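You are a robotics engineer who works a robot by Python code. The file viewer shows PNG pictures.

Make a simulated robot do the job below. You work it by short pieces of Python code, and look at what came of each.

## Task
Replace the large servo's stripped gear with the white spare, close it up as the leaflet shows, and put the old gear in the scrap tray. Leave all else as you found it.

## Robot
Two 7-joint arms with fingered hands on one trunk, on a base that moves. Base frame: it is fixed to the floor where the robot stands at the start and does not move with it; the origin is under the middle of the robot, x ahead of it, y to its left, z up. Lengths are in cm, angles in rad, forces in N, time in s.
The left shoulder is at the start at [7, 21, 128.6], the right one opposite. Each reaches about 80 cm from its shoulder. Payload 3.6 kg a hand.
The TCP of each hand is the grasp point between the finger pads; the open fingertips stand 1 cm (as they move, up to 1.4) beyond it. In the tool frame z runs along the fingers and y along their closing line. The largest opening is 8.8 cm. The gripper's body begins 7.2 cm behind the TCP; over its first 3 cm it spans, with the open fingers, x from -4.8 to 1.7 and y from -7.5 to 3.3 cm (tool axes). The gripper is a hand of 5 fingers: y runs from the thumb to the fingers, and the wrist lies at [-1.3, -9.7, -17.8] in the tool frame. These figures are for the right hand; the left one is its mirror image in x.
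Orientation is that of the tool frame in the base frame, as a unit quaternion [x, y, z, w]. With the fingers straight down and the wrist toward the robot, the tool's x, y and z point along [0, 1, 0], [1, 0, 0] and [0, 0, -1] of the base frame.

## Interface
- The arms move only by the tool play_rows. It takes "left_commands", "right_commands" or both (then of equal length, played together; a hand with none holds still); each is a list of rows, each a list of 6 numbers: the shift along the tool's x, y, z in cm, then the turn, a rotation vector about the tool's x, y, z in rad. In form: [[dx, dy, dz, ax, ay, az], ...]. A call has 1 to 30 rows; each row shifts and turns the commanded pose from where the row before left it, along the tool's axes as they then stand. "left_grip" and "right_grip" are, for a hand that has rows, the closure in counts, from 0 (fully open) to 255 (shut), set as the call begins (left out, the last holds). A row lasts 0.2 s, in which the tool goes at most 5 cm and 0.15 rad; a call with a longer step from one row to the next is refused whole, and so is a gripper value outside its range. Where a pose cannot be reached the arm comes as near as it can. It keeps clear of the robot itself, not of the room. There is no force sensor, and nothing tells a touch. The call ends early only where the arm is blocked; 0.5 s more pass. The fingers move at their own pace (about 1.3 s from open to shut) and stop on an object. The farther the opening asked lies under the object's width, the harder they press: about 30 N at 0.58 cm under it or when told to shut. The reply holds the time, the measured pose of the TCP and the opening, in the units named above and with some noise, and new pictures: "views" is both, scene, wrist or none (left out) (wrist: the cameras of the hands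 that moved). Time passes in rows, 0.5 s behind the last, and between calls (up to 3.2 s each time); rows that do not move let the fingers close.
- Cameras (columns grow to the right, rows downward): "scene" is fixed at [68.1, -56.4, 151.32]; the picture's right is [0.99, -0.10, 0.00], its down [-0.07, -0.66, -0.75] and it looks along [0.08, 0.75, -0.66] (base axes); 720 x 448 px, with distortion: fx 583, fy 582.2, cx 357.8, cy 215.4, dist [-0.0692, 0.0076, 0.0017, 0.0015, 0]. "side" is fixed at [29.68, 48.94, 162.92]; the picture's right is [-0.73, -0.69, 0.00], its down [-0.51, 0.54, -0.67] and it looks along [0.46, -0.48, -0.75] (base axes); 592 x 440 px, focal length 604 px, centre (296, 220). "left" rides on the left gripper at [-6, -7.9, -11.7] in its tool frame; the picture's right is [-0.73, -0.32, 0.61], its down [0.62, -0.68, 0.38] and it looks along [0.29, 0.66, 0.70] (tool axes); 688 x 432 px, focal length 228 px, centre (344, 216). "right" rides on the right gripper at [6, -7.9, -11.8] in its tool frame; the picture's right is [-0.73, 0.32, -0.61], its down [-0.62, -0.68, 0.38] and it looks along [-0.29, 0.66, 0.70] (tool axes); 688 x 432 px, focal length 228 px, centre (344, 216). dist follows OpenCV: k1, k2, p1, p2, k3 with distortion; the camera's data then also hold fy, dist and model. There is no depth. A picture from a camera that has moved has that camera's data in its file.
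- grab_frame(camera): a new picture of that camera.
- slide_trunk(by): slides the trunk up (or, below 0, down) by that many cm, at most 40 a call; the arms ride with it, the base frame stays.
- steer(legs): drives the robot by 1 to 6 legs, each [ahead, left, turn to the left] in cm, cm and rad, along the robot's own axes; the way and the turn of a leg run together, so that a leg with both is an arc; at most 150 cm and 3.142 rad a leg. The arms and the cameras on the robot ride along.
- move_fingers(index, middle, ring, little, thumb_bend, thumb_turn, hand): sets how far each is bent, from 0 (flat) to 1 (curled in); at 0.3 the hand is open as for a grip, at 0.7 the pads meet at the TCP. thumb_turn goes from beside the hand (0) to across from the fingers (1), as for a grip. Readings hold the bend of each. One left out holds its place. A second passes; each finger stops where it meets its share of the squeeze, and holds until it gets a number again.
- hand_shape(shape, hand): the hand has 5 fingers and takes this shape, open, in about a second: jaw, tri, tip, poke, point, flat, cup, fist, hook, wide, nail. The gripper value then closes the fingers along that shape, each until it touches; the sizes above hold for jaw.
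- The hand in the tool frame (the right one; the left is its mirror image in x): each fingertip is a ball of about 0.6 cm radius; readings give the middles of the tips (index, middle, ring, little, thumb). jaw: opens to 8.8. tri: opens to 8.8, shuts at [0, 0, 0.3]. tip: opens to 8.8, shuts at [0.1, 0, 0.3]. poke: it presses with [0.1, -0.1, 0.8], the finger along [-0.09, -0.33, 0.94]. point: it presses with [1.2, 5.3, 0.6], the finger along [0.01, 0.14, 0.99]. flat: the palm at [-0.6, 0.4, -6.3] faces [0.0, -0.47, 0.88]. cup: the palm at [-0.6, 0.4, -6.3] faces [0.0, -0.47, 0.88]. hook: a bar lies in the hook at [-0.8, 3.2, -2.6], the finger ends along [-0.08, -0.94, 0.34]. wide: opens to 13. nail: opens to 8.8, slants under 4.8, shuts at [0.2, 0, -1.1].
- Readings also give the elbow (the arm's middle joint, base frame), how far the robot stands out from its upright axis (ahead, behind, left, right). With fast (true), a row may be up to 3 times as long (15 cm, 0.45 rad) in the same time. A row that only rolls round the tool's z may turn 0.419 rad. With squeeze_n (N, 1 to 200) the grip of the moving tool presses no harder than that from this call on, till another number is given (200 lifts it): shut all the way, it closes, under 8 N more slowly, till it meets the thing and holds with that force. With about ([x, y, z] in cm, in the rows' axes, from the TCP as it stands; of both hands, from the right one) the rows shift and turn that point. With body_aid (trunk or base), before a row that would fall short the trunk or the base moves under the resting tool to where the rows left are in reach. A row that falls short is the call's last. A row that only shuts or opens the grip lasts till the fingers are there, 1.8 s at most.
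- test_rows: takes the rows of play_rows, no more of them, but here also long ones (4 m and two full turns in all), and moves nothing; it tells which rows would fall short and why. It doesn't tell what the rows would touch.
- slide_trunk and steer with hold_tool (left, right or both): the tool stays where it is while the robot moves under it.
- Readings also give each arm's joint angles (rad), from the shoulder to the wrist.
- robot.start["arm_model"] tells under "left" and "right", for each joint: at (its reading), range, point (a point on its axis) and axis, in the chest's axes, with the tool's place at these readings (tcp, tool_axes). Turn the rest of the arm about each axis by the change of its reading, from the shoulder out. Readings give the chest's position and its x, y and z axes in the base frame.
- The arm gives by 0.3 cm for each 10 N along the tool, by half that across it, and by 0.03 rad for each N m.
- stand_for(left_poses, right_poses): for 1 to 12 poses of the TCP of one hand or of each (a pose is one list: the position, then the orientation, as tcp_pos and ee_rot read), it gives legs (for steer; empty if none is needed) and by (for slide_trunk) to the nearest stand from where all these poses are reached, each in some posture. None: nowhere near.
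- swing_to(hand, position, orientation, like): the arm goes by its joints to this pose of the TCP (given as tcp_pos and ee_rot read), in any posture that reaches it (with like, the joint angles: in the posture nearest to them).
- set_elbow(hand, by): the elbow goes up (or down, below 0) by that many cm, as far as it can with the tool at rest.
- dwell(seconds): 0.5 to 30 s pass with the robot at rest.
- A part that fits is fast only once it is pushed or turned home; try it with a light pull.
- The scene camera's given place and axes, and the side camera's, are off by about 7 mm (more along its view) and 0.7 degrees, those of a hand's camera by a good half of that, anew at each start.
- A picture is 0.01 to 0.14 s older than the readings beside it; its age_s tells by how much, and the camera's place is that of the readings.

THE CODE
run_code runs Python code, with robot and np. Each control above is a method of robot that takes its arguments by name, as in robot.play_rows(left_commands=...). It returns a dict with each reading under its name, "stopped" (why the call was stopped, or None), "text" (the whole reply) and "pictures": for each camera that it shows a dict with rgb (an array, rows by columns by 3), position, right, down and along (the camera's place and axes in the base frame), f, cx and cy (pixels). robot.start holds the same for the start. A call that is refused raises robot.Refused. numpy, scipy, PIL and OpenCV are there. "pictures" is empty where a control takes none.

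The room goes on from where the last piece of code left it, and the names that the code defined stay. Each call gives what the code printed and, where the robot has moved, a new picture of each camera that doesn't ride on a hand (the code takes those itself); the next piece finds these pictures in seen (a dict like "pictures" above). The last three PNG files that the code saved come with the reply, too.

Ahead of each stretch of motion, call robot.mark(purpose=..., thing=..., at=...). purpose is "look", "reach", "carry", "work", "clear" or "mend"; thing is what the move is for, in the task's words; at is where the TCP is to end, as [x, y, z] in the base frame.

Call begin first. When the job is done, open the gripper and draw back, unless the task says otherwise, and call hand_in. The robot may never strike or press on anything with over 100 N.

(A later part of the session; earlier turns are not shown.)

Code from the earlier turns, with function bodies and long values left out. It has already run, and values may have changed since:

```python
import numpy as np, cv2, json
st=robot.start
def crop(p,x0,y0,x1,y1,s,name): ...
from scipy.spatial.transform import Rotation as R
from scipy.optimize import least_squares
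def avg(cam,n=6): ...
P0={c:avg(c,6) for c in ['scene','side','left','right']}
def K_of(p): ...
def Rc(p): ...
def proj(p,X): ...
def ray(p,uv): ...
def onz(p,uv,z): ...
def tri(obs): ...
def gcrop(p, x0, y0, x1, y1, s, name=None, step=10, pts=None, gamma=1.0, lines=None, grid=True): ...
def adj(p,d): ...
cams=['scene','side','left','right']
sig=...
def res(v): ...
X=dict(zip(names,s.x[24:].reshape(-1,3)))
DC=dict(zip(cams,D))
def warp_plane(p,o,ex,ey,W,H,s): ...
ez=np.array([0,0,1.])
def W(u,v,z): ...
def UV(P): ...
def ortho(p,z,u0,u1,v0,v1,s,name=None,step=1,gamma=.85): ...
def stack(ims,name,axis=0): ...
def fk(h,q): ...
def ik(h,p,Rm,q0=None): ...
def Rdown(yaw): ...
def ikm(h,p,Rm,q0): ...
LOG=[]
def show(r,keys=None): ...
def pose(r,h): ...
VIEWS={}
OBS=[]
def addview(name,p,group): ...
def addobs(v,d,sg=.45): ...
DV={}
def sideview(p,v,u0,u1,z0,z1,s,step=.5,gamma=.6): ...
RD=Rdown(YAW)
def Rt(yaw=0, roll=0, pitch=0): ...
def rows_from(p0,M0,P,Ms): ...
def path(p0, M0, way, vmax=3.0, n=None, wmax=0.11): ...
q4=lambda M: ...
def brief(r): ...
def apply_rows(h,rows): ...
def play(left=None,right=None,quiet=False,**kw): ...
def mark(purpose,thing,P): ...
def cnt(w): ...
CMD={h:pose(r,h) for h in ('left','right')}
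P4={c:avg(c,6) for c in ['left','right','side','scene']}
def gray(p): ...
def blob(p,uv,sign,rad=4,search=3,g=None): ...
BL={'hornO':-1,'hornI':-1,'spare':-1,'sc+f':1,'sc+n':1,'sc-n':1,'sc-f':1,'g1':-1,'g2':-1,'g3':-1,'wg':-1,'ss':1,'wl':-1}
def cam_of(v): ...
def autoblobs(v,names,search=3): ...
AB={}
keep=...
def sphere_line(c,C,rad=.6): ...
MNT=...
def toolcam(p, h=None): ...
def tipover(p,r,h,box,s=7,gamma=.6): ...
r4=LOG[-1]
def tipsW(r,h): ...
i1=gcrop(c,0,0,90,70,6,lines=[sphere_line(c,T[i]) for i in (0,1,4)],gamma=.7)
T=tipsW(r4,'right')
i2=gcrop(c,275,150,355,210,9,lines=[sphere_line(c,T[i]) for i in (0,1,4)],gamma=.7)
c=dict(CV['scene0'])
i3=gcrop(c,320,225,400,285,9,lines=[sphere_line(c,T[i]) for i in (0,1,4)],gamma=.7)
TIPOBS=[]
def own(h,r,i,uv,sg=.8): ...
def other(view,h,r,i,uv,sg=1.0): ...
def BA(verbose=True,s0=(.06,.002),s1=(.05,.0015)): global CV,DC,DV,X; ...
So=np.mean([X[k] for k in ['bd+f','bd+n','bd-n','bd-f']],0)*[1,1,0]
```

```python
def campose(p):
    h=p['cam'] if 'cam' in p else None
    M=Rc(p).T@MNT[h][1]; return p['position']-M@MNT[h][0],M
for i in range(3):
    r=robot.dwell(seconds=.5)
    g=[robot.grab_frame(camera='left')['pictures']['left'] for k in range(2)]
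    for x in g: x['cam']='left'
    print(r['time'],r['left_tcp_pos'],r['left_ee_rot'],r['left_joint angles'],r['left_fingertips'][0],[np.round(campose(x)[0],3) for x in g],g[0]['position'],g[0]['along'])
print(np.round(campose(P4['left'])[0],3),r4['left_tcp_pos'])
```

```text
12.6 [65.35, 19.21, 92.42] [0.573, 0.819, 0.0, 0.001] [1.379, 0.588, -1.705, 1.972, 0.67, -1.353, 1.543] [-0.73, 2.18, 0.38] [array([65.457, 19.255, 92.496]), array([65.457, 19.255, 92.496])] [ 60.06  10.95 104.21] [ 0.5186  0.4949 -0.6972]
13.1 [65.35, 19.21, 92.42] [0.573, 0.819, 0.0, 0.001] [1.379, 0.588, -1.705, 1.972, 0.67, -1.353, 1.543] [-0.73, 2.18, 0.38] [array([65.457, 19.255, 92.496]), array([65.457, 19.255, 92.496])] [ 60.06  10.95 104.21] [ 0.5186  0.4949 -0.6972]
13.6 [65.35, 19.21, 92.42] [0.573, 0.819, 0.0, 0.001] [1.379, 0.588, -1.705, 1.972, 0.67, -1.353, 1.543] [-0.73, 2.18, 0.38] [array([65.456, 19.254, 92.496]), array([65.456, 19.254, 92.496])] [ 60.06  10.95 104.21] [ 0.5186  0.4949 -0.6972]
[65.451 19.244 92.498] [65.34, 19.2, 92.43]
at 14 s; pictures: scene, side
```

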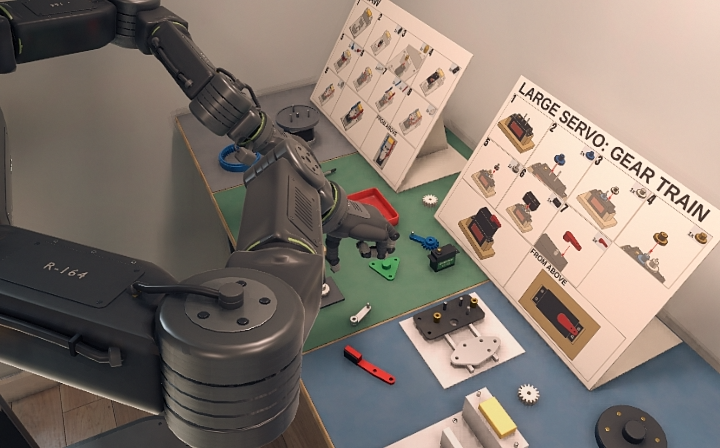

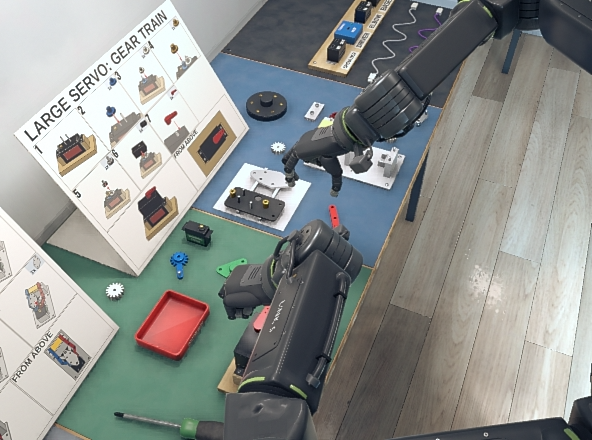

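```python
def toolpose(c):
    t=toolcam(c); M=Rc(c).T@Rc(t); return c['position']-M@t['position'],M
def rep(p,M): return 'uvz %s rot %s'%(np.round(UV(p),3),np.round(R.from_matrix(RD.T@M).as_rotvec(),4))
pv,Mv=toolpose(CV['left4']); print('vision',rep(pv,Mv)); print('reading',rep(*pose(r,'left'))); print('cmd',rep(*CMD['left']))
# take the vision pose as the commanded one, so that rows lead to true places
CMD['left']=(pv,Mv); CMD['right']=toolpose(CV['right4']); print('right',rep(*CMD['right']))
tg=W(1.35,0,89.2)
mark('reach',"large servo's red horn",tg)
rows=path(*CMD['left'],[(W(1.35,0,91),RD),(tg,RD)],vmax=1.0)
r=play(left=rows); r5=r
P5={c:avg(c,6) for c in ['left','right']}
addview('left5',P5['left'],1); addview('right5',P5['right'],1)
AB['left5']=autoblobs('left5',['hornO','hornI','spare','sc-n','sc-f','g1','g2','g3','ss','wl'])
c=cam_of('left5'); pts=np.array(list(X.values()))
gcrop(c,300,170,480,350,6,'a.png',pts=proj(c,pts),gamma=.6)
c=dict(CV['right4']); c['rgbf']=P5['right']['rgbf']; T=tipsW(r,'left')
gcrop(c,0,30,140,230,5,'b.png',pts=proj(c,pts),lines=[sphere_line(c,T[i]) for i in (0,1,4)],gamma=.6)
```

```text
vision uvz [ 1.308  0.337 92.443] rot [ 0.0008 -0.0026 -0.0014]
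reading uvz [ 1.244  0.268 92.42 ] rot [-0.0012 -0.0016 -0.0043]
cmd uvz [ 1.135  0.38  92.5  ] rot [-0.  0.  0.]
right uvz [23.754  1.076 95.783] rot [ 0.0018 -0.0004 -0.0032]
t 15.1 trunk [20.24, -4.1, 121.16]
left uvz [ 1.32 -0.05 89.2 ] err [-0.03 -0.05  0.  ] rot err [0.    0.007 0.003] w 3.11 tips [[-0.73, 2.18, 0.38], [0.69, 2.21, 0.31], [0.04, -2.32, 0.31]] q [ 1.43  0.55 -1.87  1.94  0.64 -1.26  1.65]
right uvz [23.83  1.14 95.87] err [0.08 0.06 0.09] rot err [ 0.001  0.001 -0.001] w 5.62 tips [[0.7, 3.41, 0.39], [-0.68, 3.4, 0.22], [0.01, -3.41, 0.26]] q [ 1.57  0.88 -1.82  2.07 -2.35  1.18 -1.73]
   hornO [371.9 233.9] d [-0.3 -1.7] str 13.0
   hornI [364.  240.3] d [-0.1 -1.6] str 14.2
   spare [540.1 188.5] d [-3. -1.] str 70.2
   sc-n [412.4 261.1] d [-0.8 -1.5] str 60.7
   sc-f [402.6 245.8] d [-0.4 -1.4] str 59.0
   g1 [423.  131.3] d [-0.5  0.1] str 38.1
   g2 [436.5 152.5] d [-0.7 -0.1] str 38.2
   g3 [459.7 121.7] d [-0.9  0.2] str 42.2
   ss [415.3  62.9] d [-1.1  1.1] str 50.5
   wl [625.8 105.2] d [-2.5  0.1] str 60.8
at 15 s; pictures: scene, side, a.png, b.png
```

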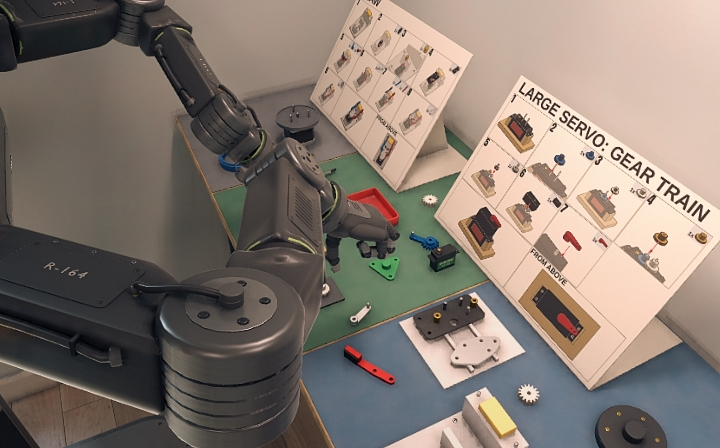

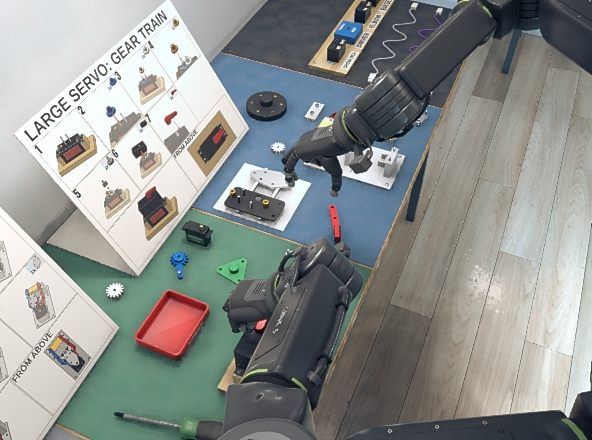

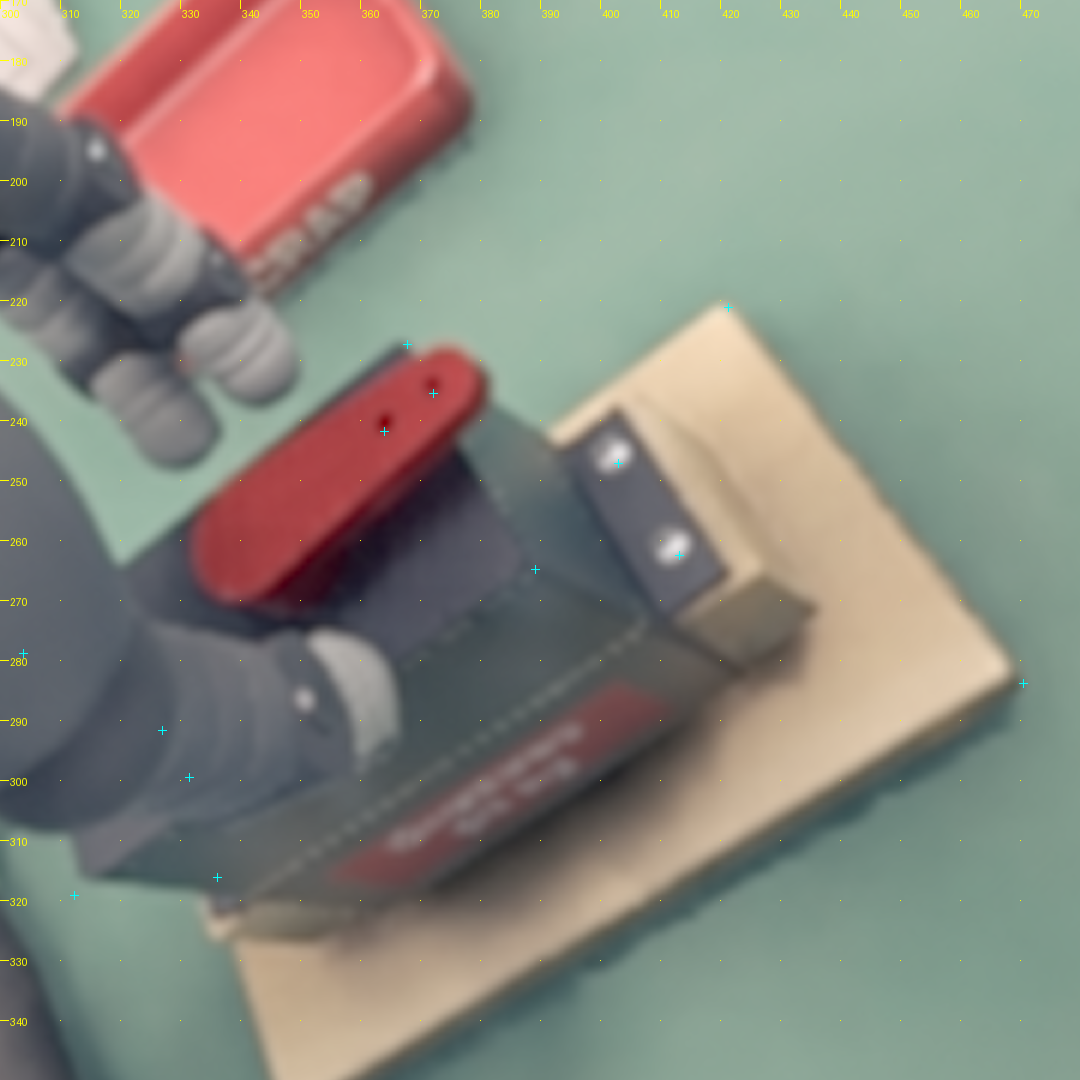

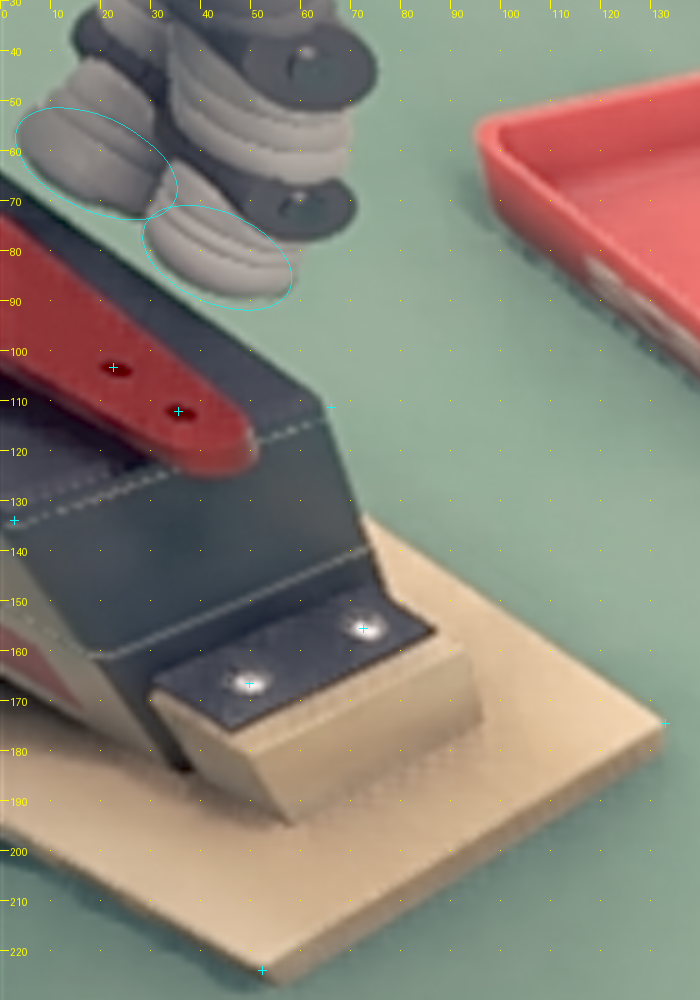

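```python
def prep(p):
    q=dict(p)
    if q['cam']!='scene': q['cx']=p['cx']-.5; q['cy']=p['cy']-.5
    return adj(q,DC[q['cam']])
def locate(p,names,extra=None,search=4,verbose=True,prior=(.08,.003)):
    c0=prep(p); c=c0
    for it in range(2):
        ob={}
        for n in names:
            uv=proj(c,X[n])[0]
            if not(3<uv[0]<684 and 3<uv[1]<428): continue
            b=blob(c,uv,BL[n],search=search if it==0 else 2)
            if b is not None and b[1]>8: ob[n]=b[0]
        if extra: ob.update({k:np.array(v,float) for k,v in extra.items()})
        Xs=np.array([X[n] for n in ob]); U=np.array(list(ob.values()))
        def f(d):
            e=(proj(adj(c0,d),Xs)-U)/.25; e=e/(1+(e/1.5)**2)**.3
            return np.r_[e.ravel(),d[:3]/prior[0],d[3:]/prior[1]]
        s=least_squares(f,np.zeros(6),x_scale=[.1]*3+[.003]*3); c=adj(c0,s.x)
    e=proj(c,Xs)-U; c['obs']=ob
    if verbose: print('locate',p['cam'],'d',np.round(s.x,3),'res',{n:np.round(x,1).tolist() for n,x in zip(ob,e)}); print('   tool',rep(*toolpose(c)))
    return c
c5=locate(P5['left'],['hornO','hornI','spare','sc-n','sc-f','g1','g2','g3','ss','wl'])
addobs('left5',c5['obs'],.35)
mark('reach',"large servo's red horn",tg)
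r=play(left=[[0]*6],left_grip=255,squeeze_n=18); r6=r; print(r['left_bend'])
P6={c:avg(c,6) for c in ['left','right']}
c6=locate(P6['left'],['hornO','hornI','spare','sc-n','sc-f','g1','g2','g3','ss','wl'])
gcrop(c6,300,190,440,330,7,'a.png',pts=proj(c6,pts),gamma=.6)
c=dict(CV['right4']); c['rgbf']=P6['right']['rgbf']; T=tipsW(r,'left')
gcrop(c,0,30,140,230,5,'b.png',pts=proj(c,pts),lines=[sphere_line(c,T[i]) for i in (0,1,4)],gamma=.6)
```

```text
locate left d [-0.008  0.129 -0.152 -0.002 -0.001  0.   ] res {'hornO': [0.0, 0.1], 'hornI': [-0.1, 0.0], 'spare': [0.9, 0.0], 'sc-n': [0.2, 0.0], 'sc-f': [-0.1, 0.2], 'g1': [-0.1, -0.1], 'g2': [0.0, -0.0], 'g3': [-0.0, -0.1], 'ss': [0.5, -0.5], 'wl': [-0.8, -0.0]}
   tool uvz [ 1.283  0.024 89.274] rot [-0.002   0.0045  0.0044]
t 16.5 trunk [20.22, -4.11, 121.17]
left uvz [ 1.32 -0.04 89.2 ] err [-0.03 -0.04  0.  ] rot err [0.    0.007 0.005] w 0.72 tips [[-0.78, 0.72, 0.38], [0.78, 0.82, 0.23], [0.11, -1.06, 0.14]] q [ 1.43  0.55 -1.87  1.94  0.63 -1.26  1.65]
right uvz [23.83  1.12 95.88] err [0.07 0.04 0.1 ] rot err [ 0.001  0.001 -0.001] w 5.62 tips [[0.7, 3.41, 0.39], [-0.68, 3.4, 0.22], [0.01, -3.41, 0.26]] q [ 1.57  0.88 -1.82  2.07 -2.35  1.18 -1.73]
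[0.66, 0.68, 0.97, 0.97, 0.65, 1.0]
locate left d [ 0.071  0.11  -0.114 -0.001 -0.001 -0.001] res {'spare': [0.6, -0.1], 'sc-n': [0.0, 0.1], 'sc-f': [-0.0, 0.3], 'g1': [-0.1, -0.1], 'g2': [0.1, 0.0], 'g3': [-0.1, -0.1], 'ss': [0.3, -0.2], 'wl': [-1.0, 0.1]}
   tool uvz [ 1.233  0.021 89.321] rot [-0.0017  0.0053  0.0039]
at 17 s; pictures: scene, side, a.png, b.png
```

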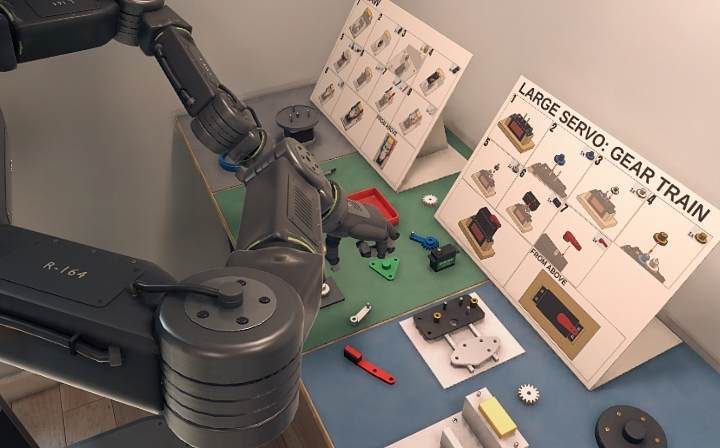

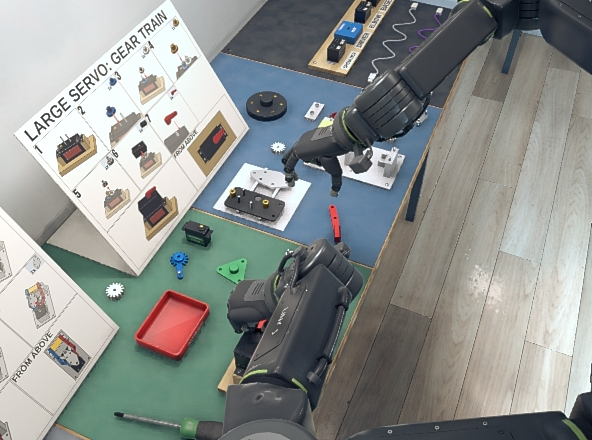

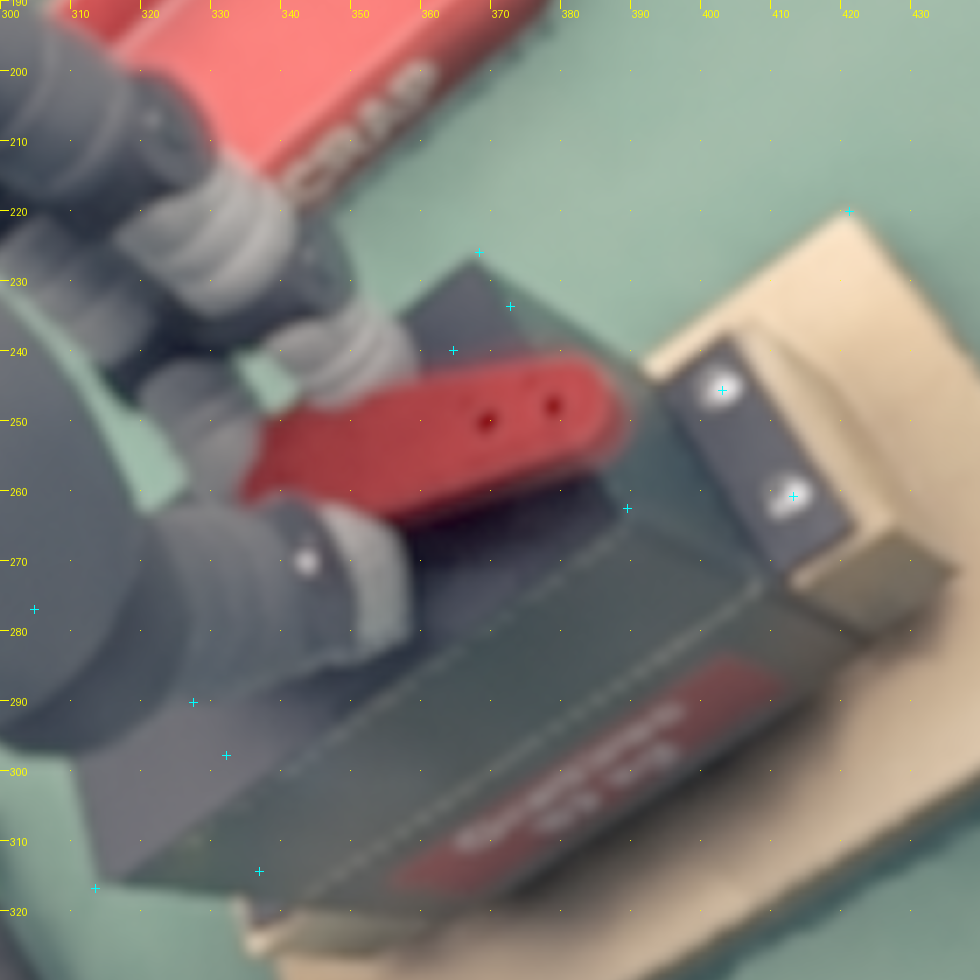

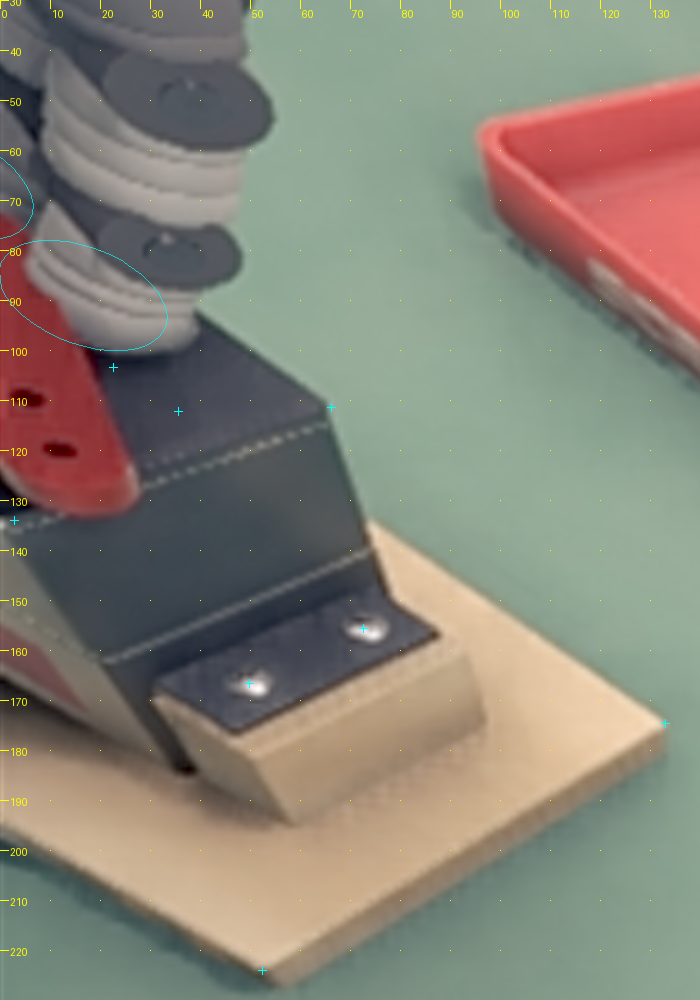

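```python
cr6=locate(P6['right'],['spare','g1','g2','g3','ss','wl','wg'])
cr5=locate(P5['right'],['spare','g1','g2','g3','ss','wl','wg'])
for n in ('sc-n','sc-f'):
    print(n,blob(cr5,proj(cr5,X[n])[0],1),blob(cr6,proj(cr6,X[n])[0],1),blob(c5,proj(c5,X[n])[0],1),blob(c6,proj(c6,X[n])[0],1))
hO,e=tri([(c6,blob(c6,(379,248),-1)[0]),(cr6,(11.7,120))]);print(UV(hO),e)
hI,e=tri([(c6,blob(c6,(369.5,250),-1)[0]),(cr6,(5.2,109.6))]);print(UV(hI),e)
pv,Mv=toolpose(c6); Tv=pv+np.array(r6['left_fingertips'])@Mv.T; print([np.round(UV(Tv[i]),2) for i in (0,1,4)])
d=UV(hO)-np.array([1.05,0,89.2]); ang=np.arctan2(d[1],d[0]); print(np.degrees(ang),np.hypot(d[0],d[1]))
def horn_outline(ang,z,c0=(1.05,0)):
    t=np.linspace(np.pi/2-.085,3*np.pi/2+.085,24); A=np.c_[.76*np.cos(t),.76*np.sin(t)]
    t=np.linspace(-np.pi/2+.085,np.pi/2-.085,14); B=np.c_[3.02+.5*np.cos(t),.5*np.sin(t)]
    Q=np.r_[A,B,A[:1]]@np.array([[np.cos(ang),np.sin(ang)],[-np.sin(ang),np.cos(ang)]])+c0
    return np.array([W(a,b,z) for a,b in Q])
i1=gcrop(c6,310,215,400,295,9,lines=[proj(c6,horn_outline(ang,89.2))]+[sphere_line(c6,Tv[i]) for i in (0,1,4)],gamma=.6)
i2=gcrop(c6,310,215,400,295,9,gamma=.6)
stack([i1,i2],'a.png',1)
i1=gcrop(cr6,-15,55,65,140,9,lines=[proj(cr6,horn_outline(ang,89.2))]+[sphere_line(cr6,Tv[i]) for i in (0,1,4)],gamma=.6)
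i2=gcrop(cr6,-15,55,65,140,9,gamma=.6)
stack([i1,i2],'b.png',1)
```

```text
locate right d [-0.037 -0.039  0.052  0.001  0.001  0.   ] res {'spare': [-0.1, -0.2], 'g1': [-0.0, 0.1], 'g2': [-0.2, 0.0], 'g3': [0.1, 0.1], 'ss': [-0.1, 0.0], 'wl': [0.2, -0.1], 'wg': [0.0, 0.1]}
   tool uvz [23.695  1.064 95.896] rot [ 0.0035 -0.0017 -0.0029]
locate right d [ 0.001 -0.005 -0.042  0.001  0.    -0.   ] res {'spare': [-0.1, -0.1], 'g1': [0.1, -0.0], 'g2': [-0.0, 0.0], 'g3': [0.0, 0.1], 'ss': [-0.1, -0.0], 'wl': [0.2, 0.1], 'wg': [0.0, -0.0]}
   tool uvz [23.744  1.084 95.792] rot [ 0.0028 -0.0004 -0.0038]
sc-n (array([ 50.09475584, 166.82239247]), 74.28606414794922) (array([ 51.13256717, 167.30639408]), 83.01533508300781) (array([412.39927916, 261.13661448]), 60.68572998046875) (array([413.36445612, 260.76188263]), 58.08251953125)
sc-f (array([ 73.08038424, 155.94132596]), 85.35163116455078) (array([ 74.00733599, 156.47540745]), 67.6406478881836) (array([402.62951375, 245.83593842]), 58.98737335205078) (array([403.30683594, 245.50222066]), 61.893341064453125)
[ 3.89814236 -1.15908328 89.22311895] [-0.1 -0.  -0.   0.1]
[ 3.28071495 -0.8870796  89.2678453 ] [-0.1 -0.  -0.   0.1]
[array([ 2.01,  0.74, 88.94]), array([ 0.45,  0.84, 89.1 ]), array([ 1.12, -1.04, 89.18])]
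-22.144413352817107 3.074961621731961
at 17 s; pictures: a.png, b.png
```

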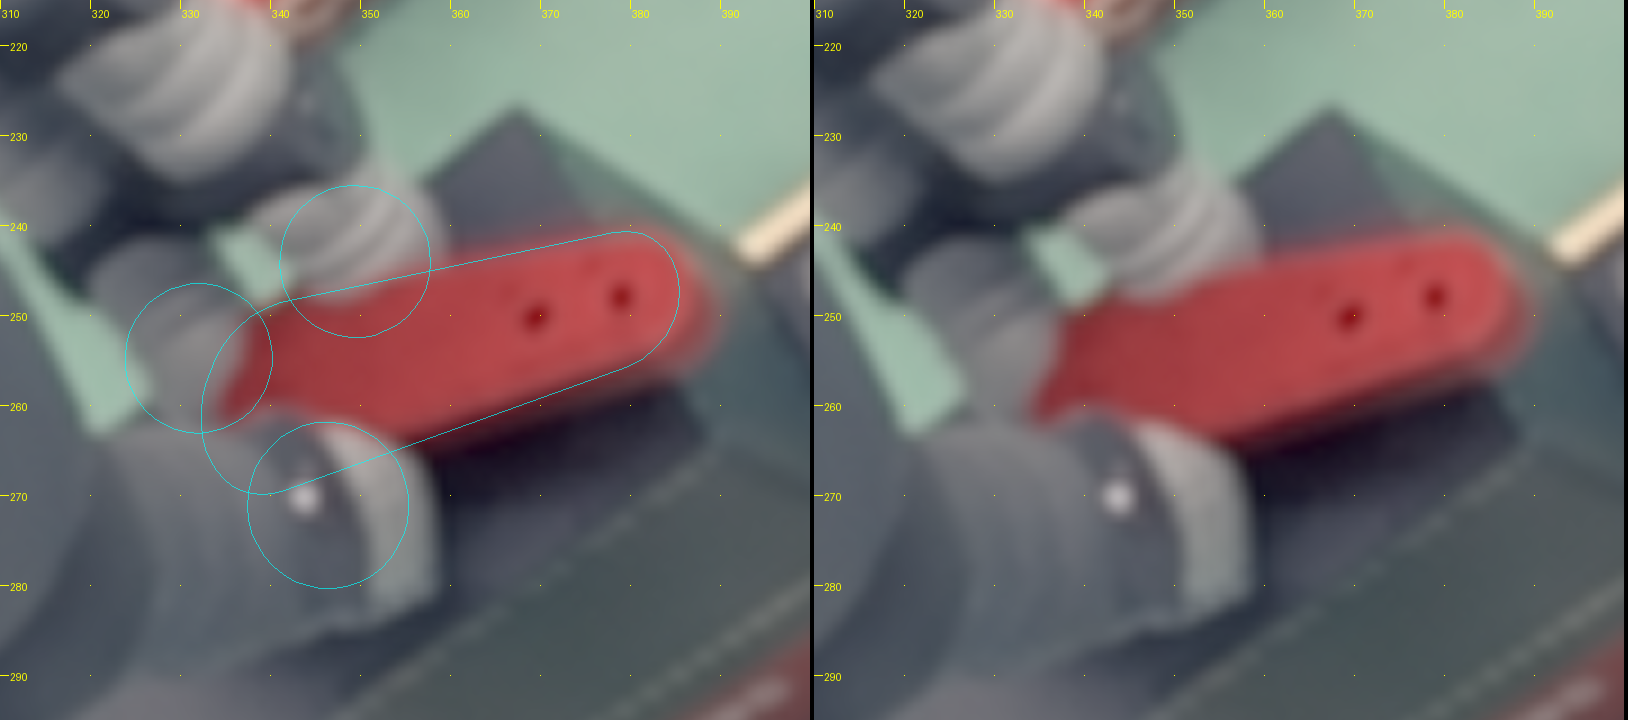

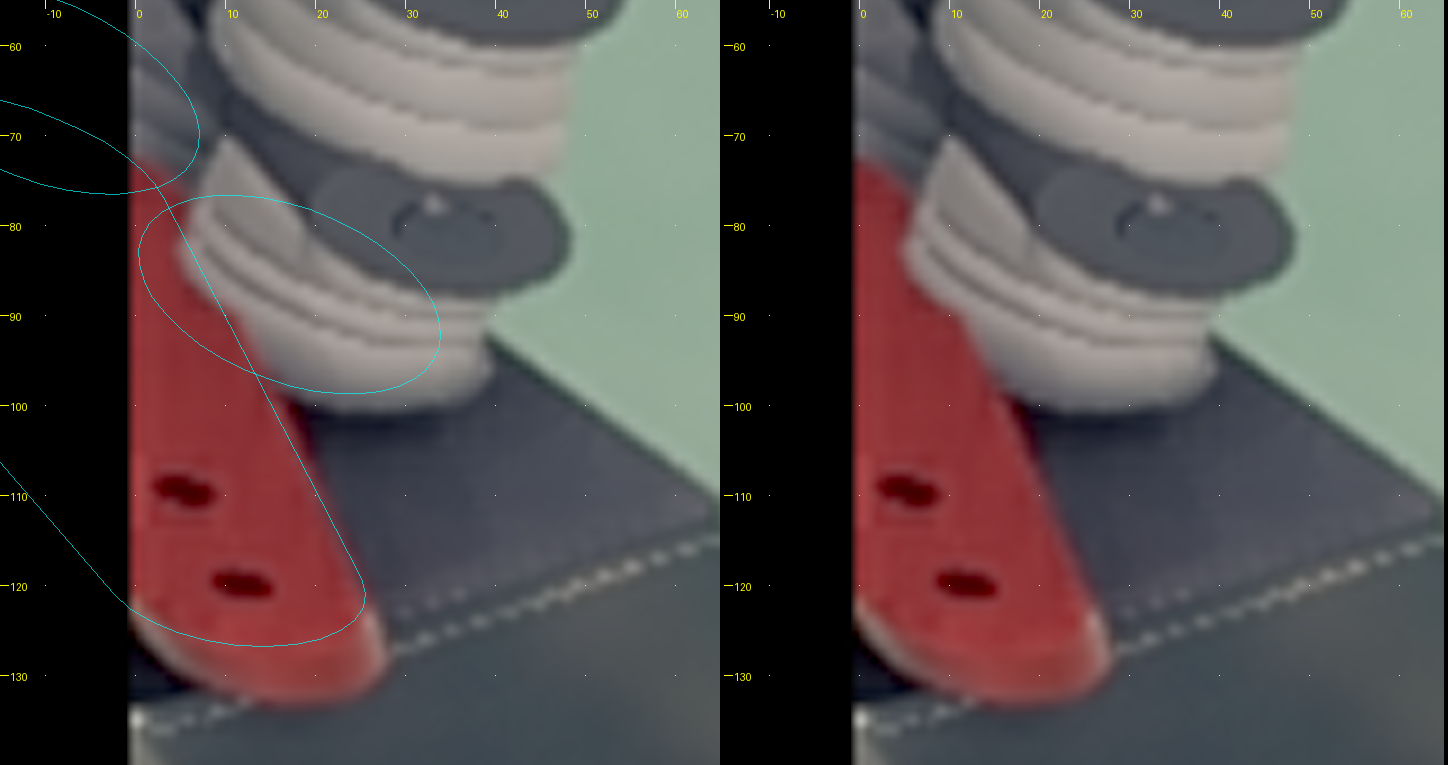

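```python
HORN_GRASP=dict(cmd=CMD['left'],cam=c6,r=r6)
mark('work',"large servo's red horn",CMD['left'][0]+.45*ez)
r=play(left=[[0,0,-.15,0,0,0]]*3); r7=r
P7={c:avg(c,5) for c in ['left','right']}
cr7=locate(P7['right'],['spare','g1','g2','g3','ss','wl','wg'])
c7=locate(P7['left'],['spare','g1','g2','g3','ss','wl'])
for n in ('sc-n','sc-f'): print(n,blob(cr7,proj(cr7,X[n])[0],1,search=6))
stack([gcrop(cr6,0,55,140,235,4.5,gamma=.6),gcrop(cr7,0,55,140,235,4.5,gamma=.6)],'a.png',1)
stack([gcrop(c6,300,200,480,370,4,gamma=.6),gcrop(c7,300,200,480,370,4,gamma=.6)],'b.png',1)
```

```text
t 18.4 trunk [20.21, -4.07, 121.17]
left uvz [ 1.18  0.   89.57] err [-0.17  0.   -0.08] rot err [0.    0.007 0.005] w 0.53 tips [[-0.88, 0.82, 0.35], [0.84, 0.68, 0.25], [-0.15, -1.09, 0.24]] q [ 1.44  0.56 -1.87  1.95  0.64 -1.27  1.65]
right uvz [23.8   1.12 95.89] err [0.04 0.04 0.11] rot err [-0.    -0.001 -0.001] w 5.62 tips [[0.7, 3.41, 0.39], [-0.68, 3.4, 0.22], [0.01, -3.41, 0.26]] q [ 1.57  0.88 -1.82  2.07 -2.35  1.18 -1.73]
locate right d [-0.022 -0.022  0.04   0.001  0.001  0.001] res {'spare': [-0.0, -0.2], 'g1': [0.0, 0.0], 'g2': [-0.1, 0.0], 'g3': [-0.1, 0.1], 'ss': [-0.0, 0.1], 'wl': [0.1, 0.0], 'wg': [-0.0, -0.0]}
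   tool uvz [23.73   1.054 95.904] rot [ 0.0036 -0.0011 -0.0038]
locate left d [ 0.039  0.035  0.001 -0.     0.001 -0.001] res {'spare': [0.7, 0.1], 'g1': [0.0, 0.1], 'g2': [-0.1, 0.1], 'g3': [0.0, -0.1], 'ss': [0.1, -0.2], 'wl': [-0.7, -0.0]}
   tool uvz [ 1.238 -0.019 89.686] rot [-0.0019  0.0063  0.0041]
sc-n (array([ 50.80061015, 167.03723389]), 83.45013427734375)
sc-f (array([ 73.70328519, 156.2439137 ]), 89.15276336669922)
at 19 s; pictures: scene, side, a.png, b.png
```

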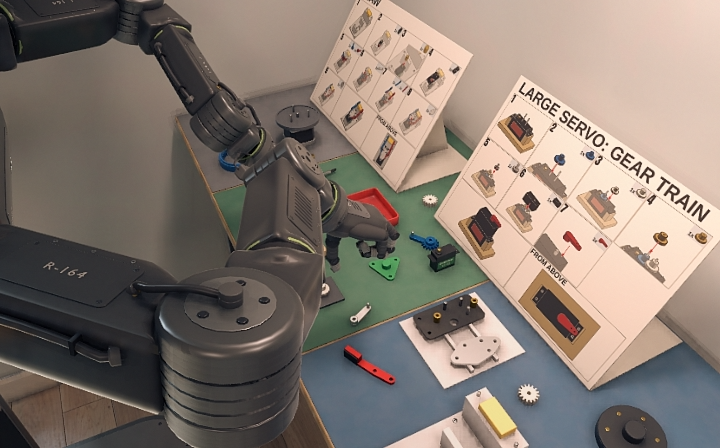

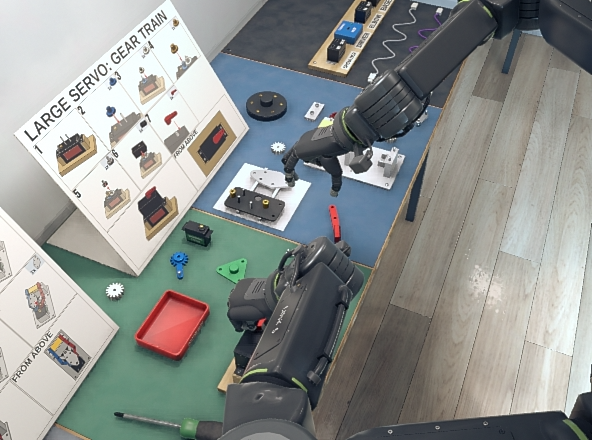

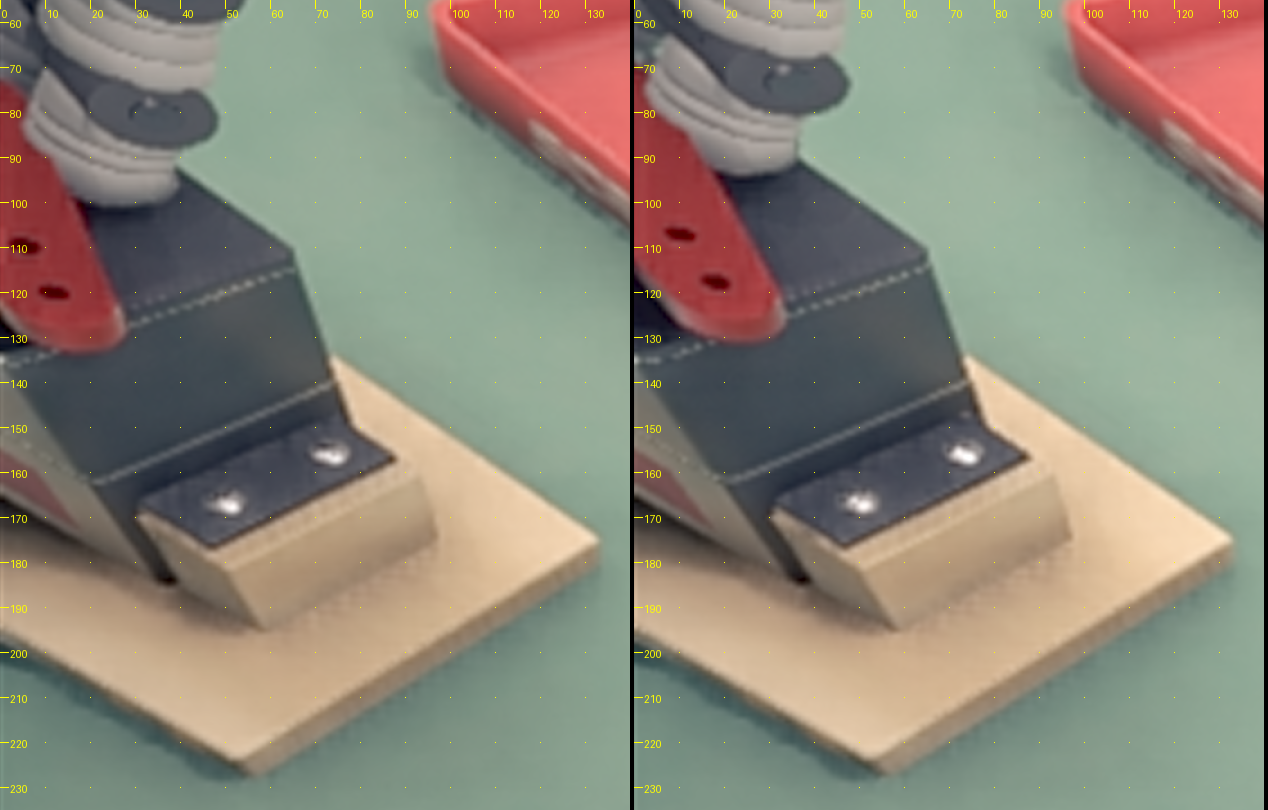

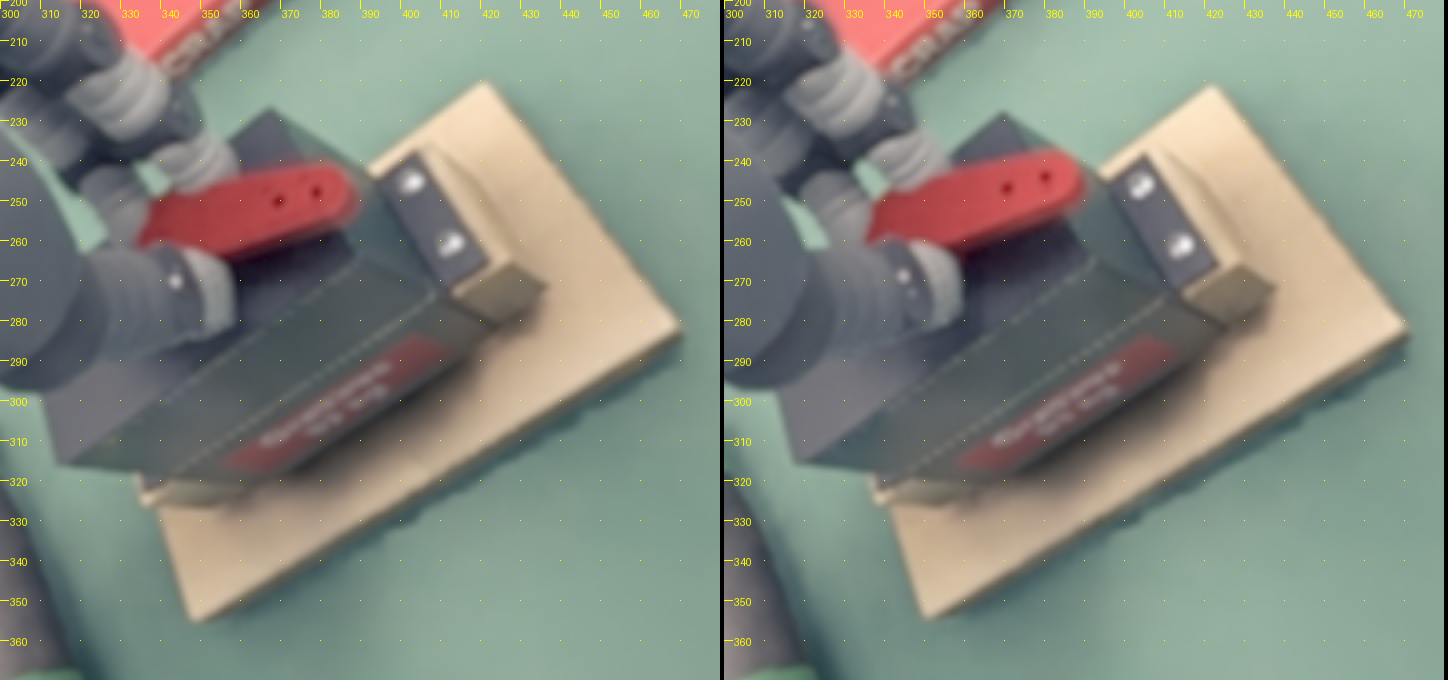

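```python
def shift(pa,pb,box):
    x0,y0,x1,y1=box; a=gray(pa)[y0:y1,x0:x1].copy(); b=gray(pb)[y0:y1,x0:x1].copy()
    w=np.eye(2,3,dtype=np.float32)
    try: cc,w=cv2.findTransformECC(a,b,w,cv2.MOTION_TRANSLATION,(3,100,1e-6),None,1)
    except Exception as e: return None
    return np.round(w[:,2],2),round(cc,3)
for nm,box in dict(corner=(110,160,145,190),corner2=(35,205,75,235),block=(25,165,100,200),card=(110,240,150,290),tri=(210,160,265,205),tray=(160,100,230,140)).items():
    print(nm,shift(cr5,cr6,box),shift(cr5,cr7,box))
hO,e=tri([(c7,blob(c7,(380.5,244),-1)[0]),(cr7,(17.8,117.5))]);print(UV(hO),e)
hI,e=tri([(c7,blob(c7,(371,247),-1)[0]),(cr7,(10,107))]);print(UV(hI),e)
print(r7['left_bend'],r7['text'])
```

```text
corner (array([0.42, 0.4 ], dtype=float32), 0.964) (array([0.25, 0.19], dtype=float32), 0.982)
corner2 (array([0.64, 0.4 ], dtype=float32), 0.981) (array([0.43, 0.22], dtype=float32), 0.98)
block (array([0.69, 0.43], dtype=float32), 0.958) (array([0.46, 0.23], dtype=float32), 0.965)
card (array([0.37, 0.24], dtype=float32), 0.943) (array([0.26, 0.08], dtype=float32), 0.975)
tri (array([0.1 , 0.29], dtype=float32), 0.924) (array([0.06, 0.2 ], dtype=float32), 0.961)
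tray (array([0.14, 0.29], dtype=float32), 0.96) (array([0.03, 0.19], dtype=float32), 0.983)
[ 4.05874238 -0.95204345 89.45929237] [-0.1 -0.  -0.   0.1]
[ 3.41216619 -0.71544638 89.50365034] [-0.1 -0.  -0.   0.1]
[0.65, 0.7, 1.0, 1.0, 0.66, 1.0] time: 18.4
left_tcp_pos: [65.08, 19.18, 89.57]
left_ee_rot: [0.577, 0.817, 0.002, -0.003]
left_grip_width: 0.53
left_shape: tri
left_bend: [0.65, 0.7, 1.0, 1.0, 0.66, 1.0]
left_fingertips: [[-0.88, 0.82, 0.35], [0.84, 0.68, 0.25], [2.09, -0.47, -5.51], [3.06, -0.55, -5.93], [-0.15, -1.09, 0.24]]
left_joint angles: [1.436, 0.555, -1.866, 1.948, 0.642, -1.267, 1.646]
left_elbow: [40.03, 40.54, 116.55]
right_tcp_pos: [73.79, -1.72, 95.89]
right_ee_rot: [0.573, 0.819, -0.001, 0.0]
right_grip_width: 5.62
right_shape: tri
right_bend: [0.44, 0.44, 0.95, 0.96, 0.45, 0.99]
right_fingertips: [[0.7, 3.41, 0.39], [-0.68, 3.4, 0.22], [-2.19, -0.61, -4.57], [-3.16, -0.71, -5.18], [0.01, -3.41, 0.26]]
right_joint angles: [1.574, 0.876, -1.824, 2.072, -2.347, 1.18, -1.728]
right_elbow: [61.48, -34.65, 120.59]
left joints allow a turn about the tool's z of: [0.873, -1.745]
trunk travel left (down, up): [-74.9, 19.1]
robot x, y, heading: [19.97, -4.56, 0.351]
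stands out: [57.5, 26.7, 41.6, 49.6]
chest position: [20.21, -4.07, 121.17]
chest axes: [[0.9398, 0.3417, -0.003], [-0.3417, 0.9398, 0.0], [0.0028, 0.001, 1.0]]
at 19 s; pictures: none, as the robot has not moved
```

```python
from scipy.optimize import brentq
def on_cyl(c,uv,rad,c0=(1.05,0)):
    f=lambda z:np.hypot(*(UV(onz(c,uv,z))[:2]-c0))-rad
    try: z=brentq(f,87.5,91)
    except: return None
    d=UV(onz(c,uv,z)); return np.round([np.degrees(np.arctan2(d[1]-c0[1],d[0]-c0[0])),z],2)
cr5b=locate(P5['right'],['spare','g1','g2','g3','ss','wl','wg','sc-n','sc-f'])
cr6b=locate(P6['right'],['spare','g1','g2','g3','ss','wl','wg','sc-n','sc-f'])
cr7b=locate(P7['right'],['spare','g1','g2','g3','ss','wl','wg','sc-n','sc-f'])
c7b=locate(P7['left'],['spare','g1','g2','g3','ss','wl','sc-n','sc-f'])
for c,a,b in ((cr5b,(36,112.3),(23,103.6)),(cr6b,(11.7,120),(5.2,109.6)),(cr7b,(17.8,117.5),(10,107))):
    print(on_cyl(c,blob(c,a,-1)[0],2.94),on_cyl(c,blob(c,b,-1)[0],2.24))
for c,a,b in ((c5,(372,234),(364,240)),(c6,(379,248),(369.5,250)),(c7b,(380.5,244),(371,247))):
    print(on_cyl(c,blob(c,a,-1)[0],2.94),on_cyl(c,blob(c,b,-1)[0],2.24))
hO,e=tri([(c7b,blob(c7b,(380.5,244),-1)[0]),(cr7b,blob(cr7b,(17.8,117.5),-1)[0])]);print(UV(hO),e)
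hI,e=tri([(c7b,blob(c7b,(371,247),-1)[0]),(cr7b,blob(cr7b,(10,107),-1)[0])]);print(UV(hI),e)
```

```text
locate right d [ 0.008 -0.012 -0.032  0.001  0.001 -0.   ] res {'spare': [-0.1, -0.1], 'g1': [0.0, -0.0], 'g2': [-0.0, 0.1], 'g3': [0.0, 0.1], 'ss': [-0.1, -0.0], 'wl': [0.2, 0.2], 'wg': [-0.0, -0.0], 'sc-n': [0.2, -0.0], 'sc-f': [-0.1, -0.1]}
   tool uvz [23.745  1.092 95.787] rot [ 0.0031  0.     -0.0035]
locate right d [-0.046 -0.032  0.057  0.001  0.001  0.   ] res {'spare': [-0.1, -0.2], 'g1': [-0.0, 0.1], 'g2': [-0.2, 0.0], 'g3': [0.1, 0.1], 'ss': [-0.1, 0.0], 'wl': [0.2, -0.1], 'wg': [0.1, 0.0], 'sc-n': [0.2, 0.1], 'sc-f': [-0.2, -0.1]}
   tool uvz [23.695  1.064 95.889] rot [ 0.0033 -0.0018 -0.0031]
locate right d [-0.037 -0.013  0.068  0.     0.001  0.   ] res {'spare': [-0.1, -0.2], 'g1': [0.0, 0.0], 'g2': [-0.1, -0.0], 'g3': [-0.1, 0.1], 'ss': [-0.0, 0.0], 'wl': [0.1, 0.1], 'wg': [-0.1, -0.1], 'sc-n': [0.3, 0.1], 'sc-f': [-0.1, -0.1]}
   tool uvz [23.732  1.065 95.874] rot [ 0.0032 -0.0009 -0.0037]
locate left d [ 0.047  0.041 -0.016  0.     0.001 -0.   ] res {'spare': [0.5, 0.1], 'g1': [0.0, 0.1], 'g2': [-0.1, 0.1], 'g3': [-0.0, -0.1], 'ss': [0.1, -0.2], 'wl': [-0.9, 0.0], 'sc-n': [-0.1, 0.2], 'sc-f': [0.1, -0.2]}
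   tool uvz [ 1.242 -0.036 89.692] rot [-0.0021  0.0063  0.0038]
[-0.08 89.2 ] [ 0.12 89.19]
[-21.97  89.05] [-21.11  89.07]
[-16.33  89.15] [-15.21  89.21]
[ 0.41 89.18] [ 0.07 89.18]
[-19.83  88.95] [-18.33  88.97]
[-12.95  88.96] [-10.95  89.03]
[ 4.03243363 -0.90603307 89.36853362] [-0.1 -0.  -0.   0.1]
[ 3.38259371 -0.67236077 89.42567056] [-0.2 -0.1 -0.   0.1]
at 19 s; pictures: none, as the robot has not moved
```

```python
tg=W(1.55,0,88.92)
mark('mend',"large servo's red horn",tg)
rows=[[0]*6]+path(*CMD['left'],[(tg,RD)],n=3)
r=play(left=rows,left_grip=cnt(2.7),quiet=True)
P8=avg('left',4); c8=locate(P8,['spare','g1','g2','g3','ss','wl','sc-n','sc-f']); brief(r); r8=r
P8r=avg('right',4); cr8=locate(P8r,['spare','g1','g2','g3','ss','wl','wg','sc-n','sc-f'])
pv,Mv=toolpose(c8); Tv=pv+np.array(r['left_fingertips'])@Mv.T; print([np.round(UV(Tv[i]),2) for i in (0,1,4)])
stack([gcrop(c8,300,200,420,320,6,lines=[sphere_line(c8,Tv[i]) for i in (0,1,4)],gamma=.6),gcrop(cr8,0,45,100,165,6,lines=[sphere_line(cr8,Tv[i]) for i in (0,1,4)],gamma=.6)],'a.png',1)
```

```text
locate left d [ 0.125 -0.026 -0.024 -0.002 -0.    -0.   ] res {'spare': [0.6, -0.1], 'g1': [-0.0, -0.0], 'g2': [-0.1, 0.1], 'g3': [-0.1, -0.0], 'ss': [0.2, -0.2], 'wl': [-1.3, 0.1], 'sc-n': [0.0, 0.1], 'sc-f': [0.1, -0.0]}
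   tool uvz [ 1.431 -0.046 89.024] rot [-0.0039  0.0053  0.005 ]
t 20.9 trunk [20.2, -4.1, 121.17]
left uvz [ 1.4  -0.04 88.92] err [-0.15 -0.04  0.  ] rot err [-0.001  0.008  0.002] w 2.74 tips [[-0.72, 2.02, 0.35], [0.66, 1.88, 0.33], [0.03, -2.09, 0.24]] q [ 1.42  0.55 -1.87  1.94  0.62 -1.26  1.65]
right uvz [23.82  1.11 95.89] err [0.07 0.03 0.11] rot err [ 0.001  0.001 -0.001] w 5.62 tips [[0.7, 3.41, 0.39], [-0.68, 3.4, 0.22], [0.01, -3.41, 0.26]] q [ 1.57  0.88 -1.82  2.07 -2.35  1.18 -1.73]
locate right d [-0.034 -0.023  0.068  0.001  0.001  0.001] res {'spare': [-0.0, -0.3], 'g1': [-0.0, 0.1], 'g2': [-0.0, -0.0], 'g3': [-0.1, 0.0], 'ss': [-0.0, 0.1], 'wl': [0.1, 0.1], 'wg': [-0.1, 0.0], 'sc-n': [0.9, 0.1], 'sc-f': [-0.1, -0.1]}
   tool uvz [23.746  1.057 95.891] rot [ 0.0031 -0.001  -0.0036]
[array([ 2.16,  1.97, 88.68]), array([ 0.78,  1.84, 88.7 ]), array([ 1.39, -2.14, 88.78])]
at 21 s; pictures: scene, side, a.png
```

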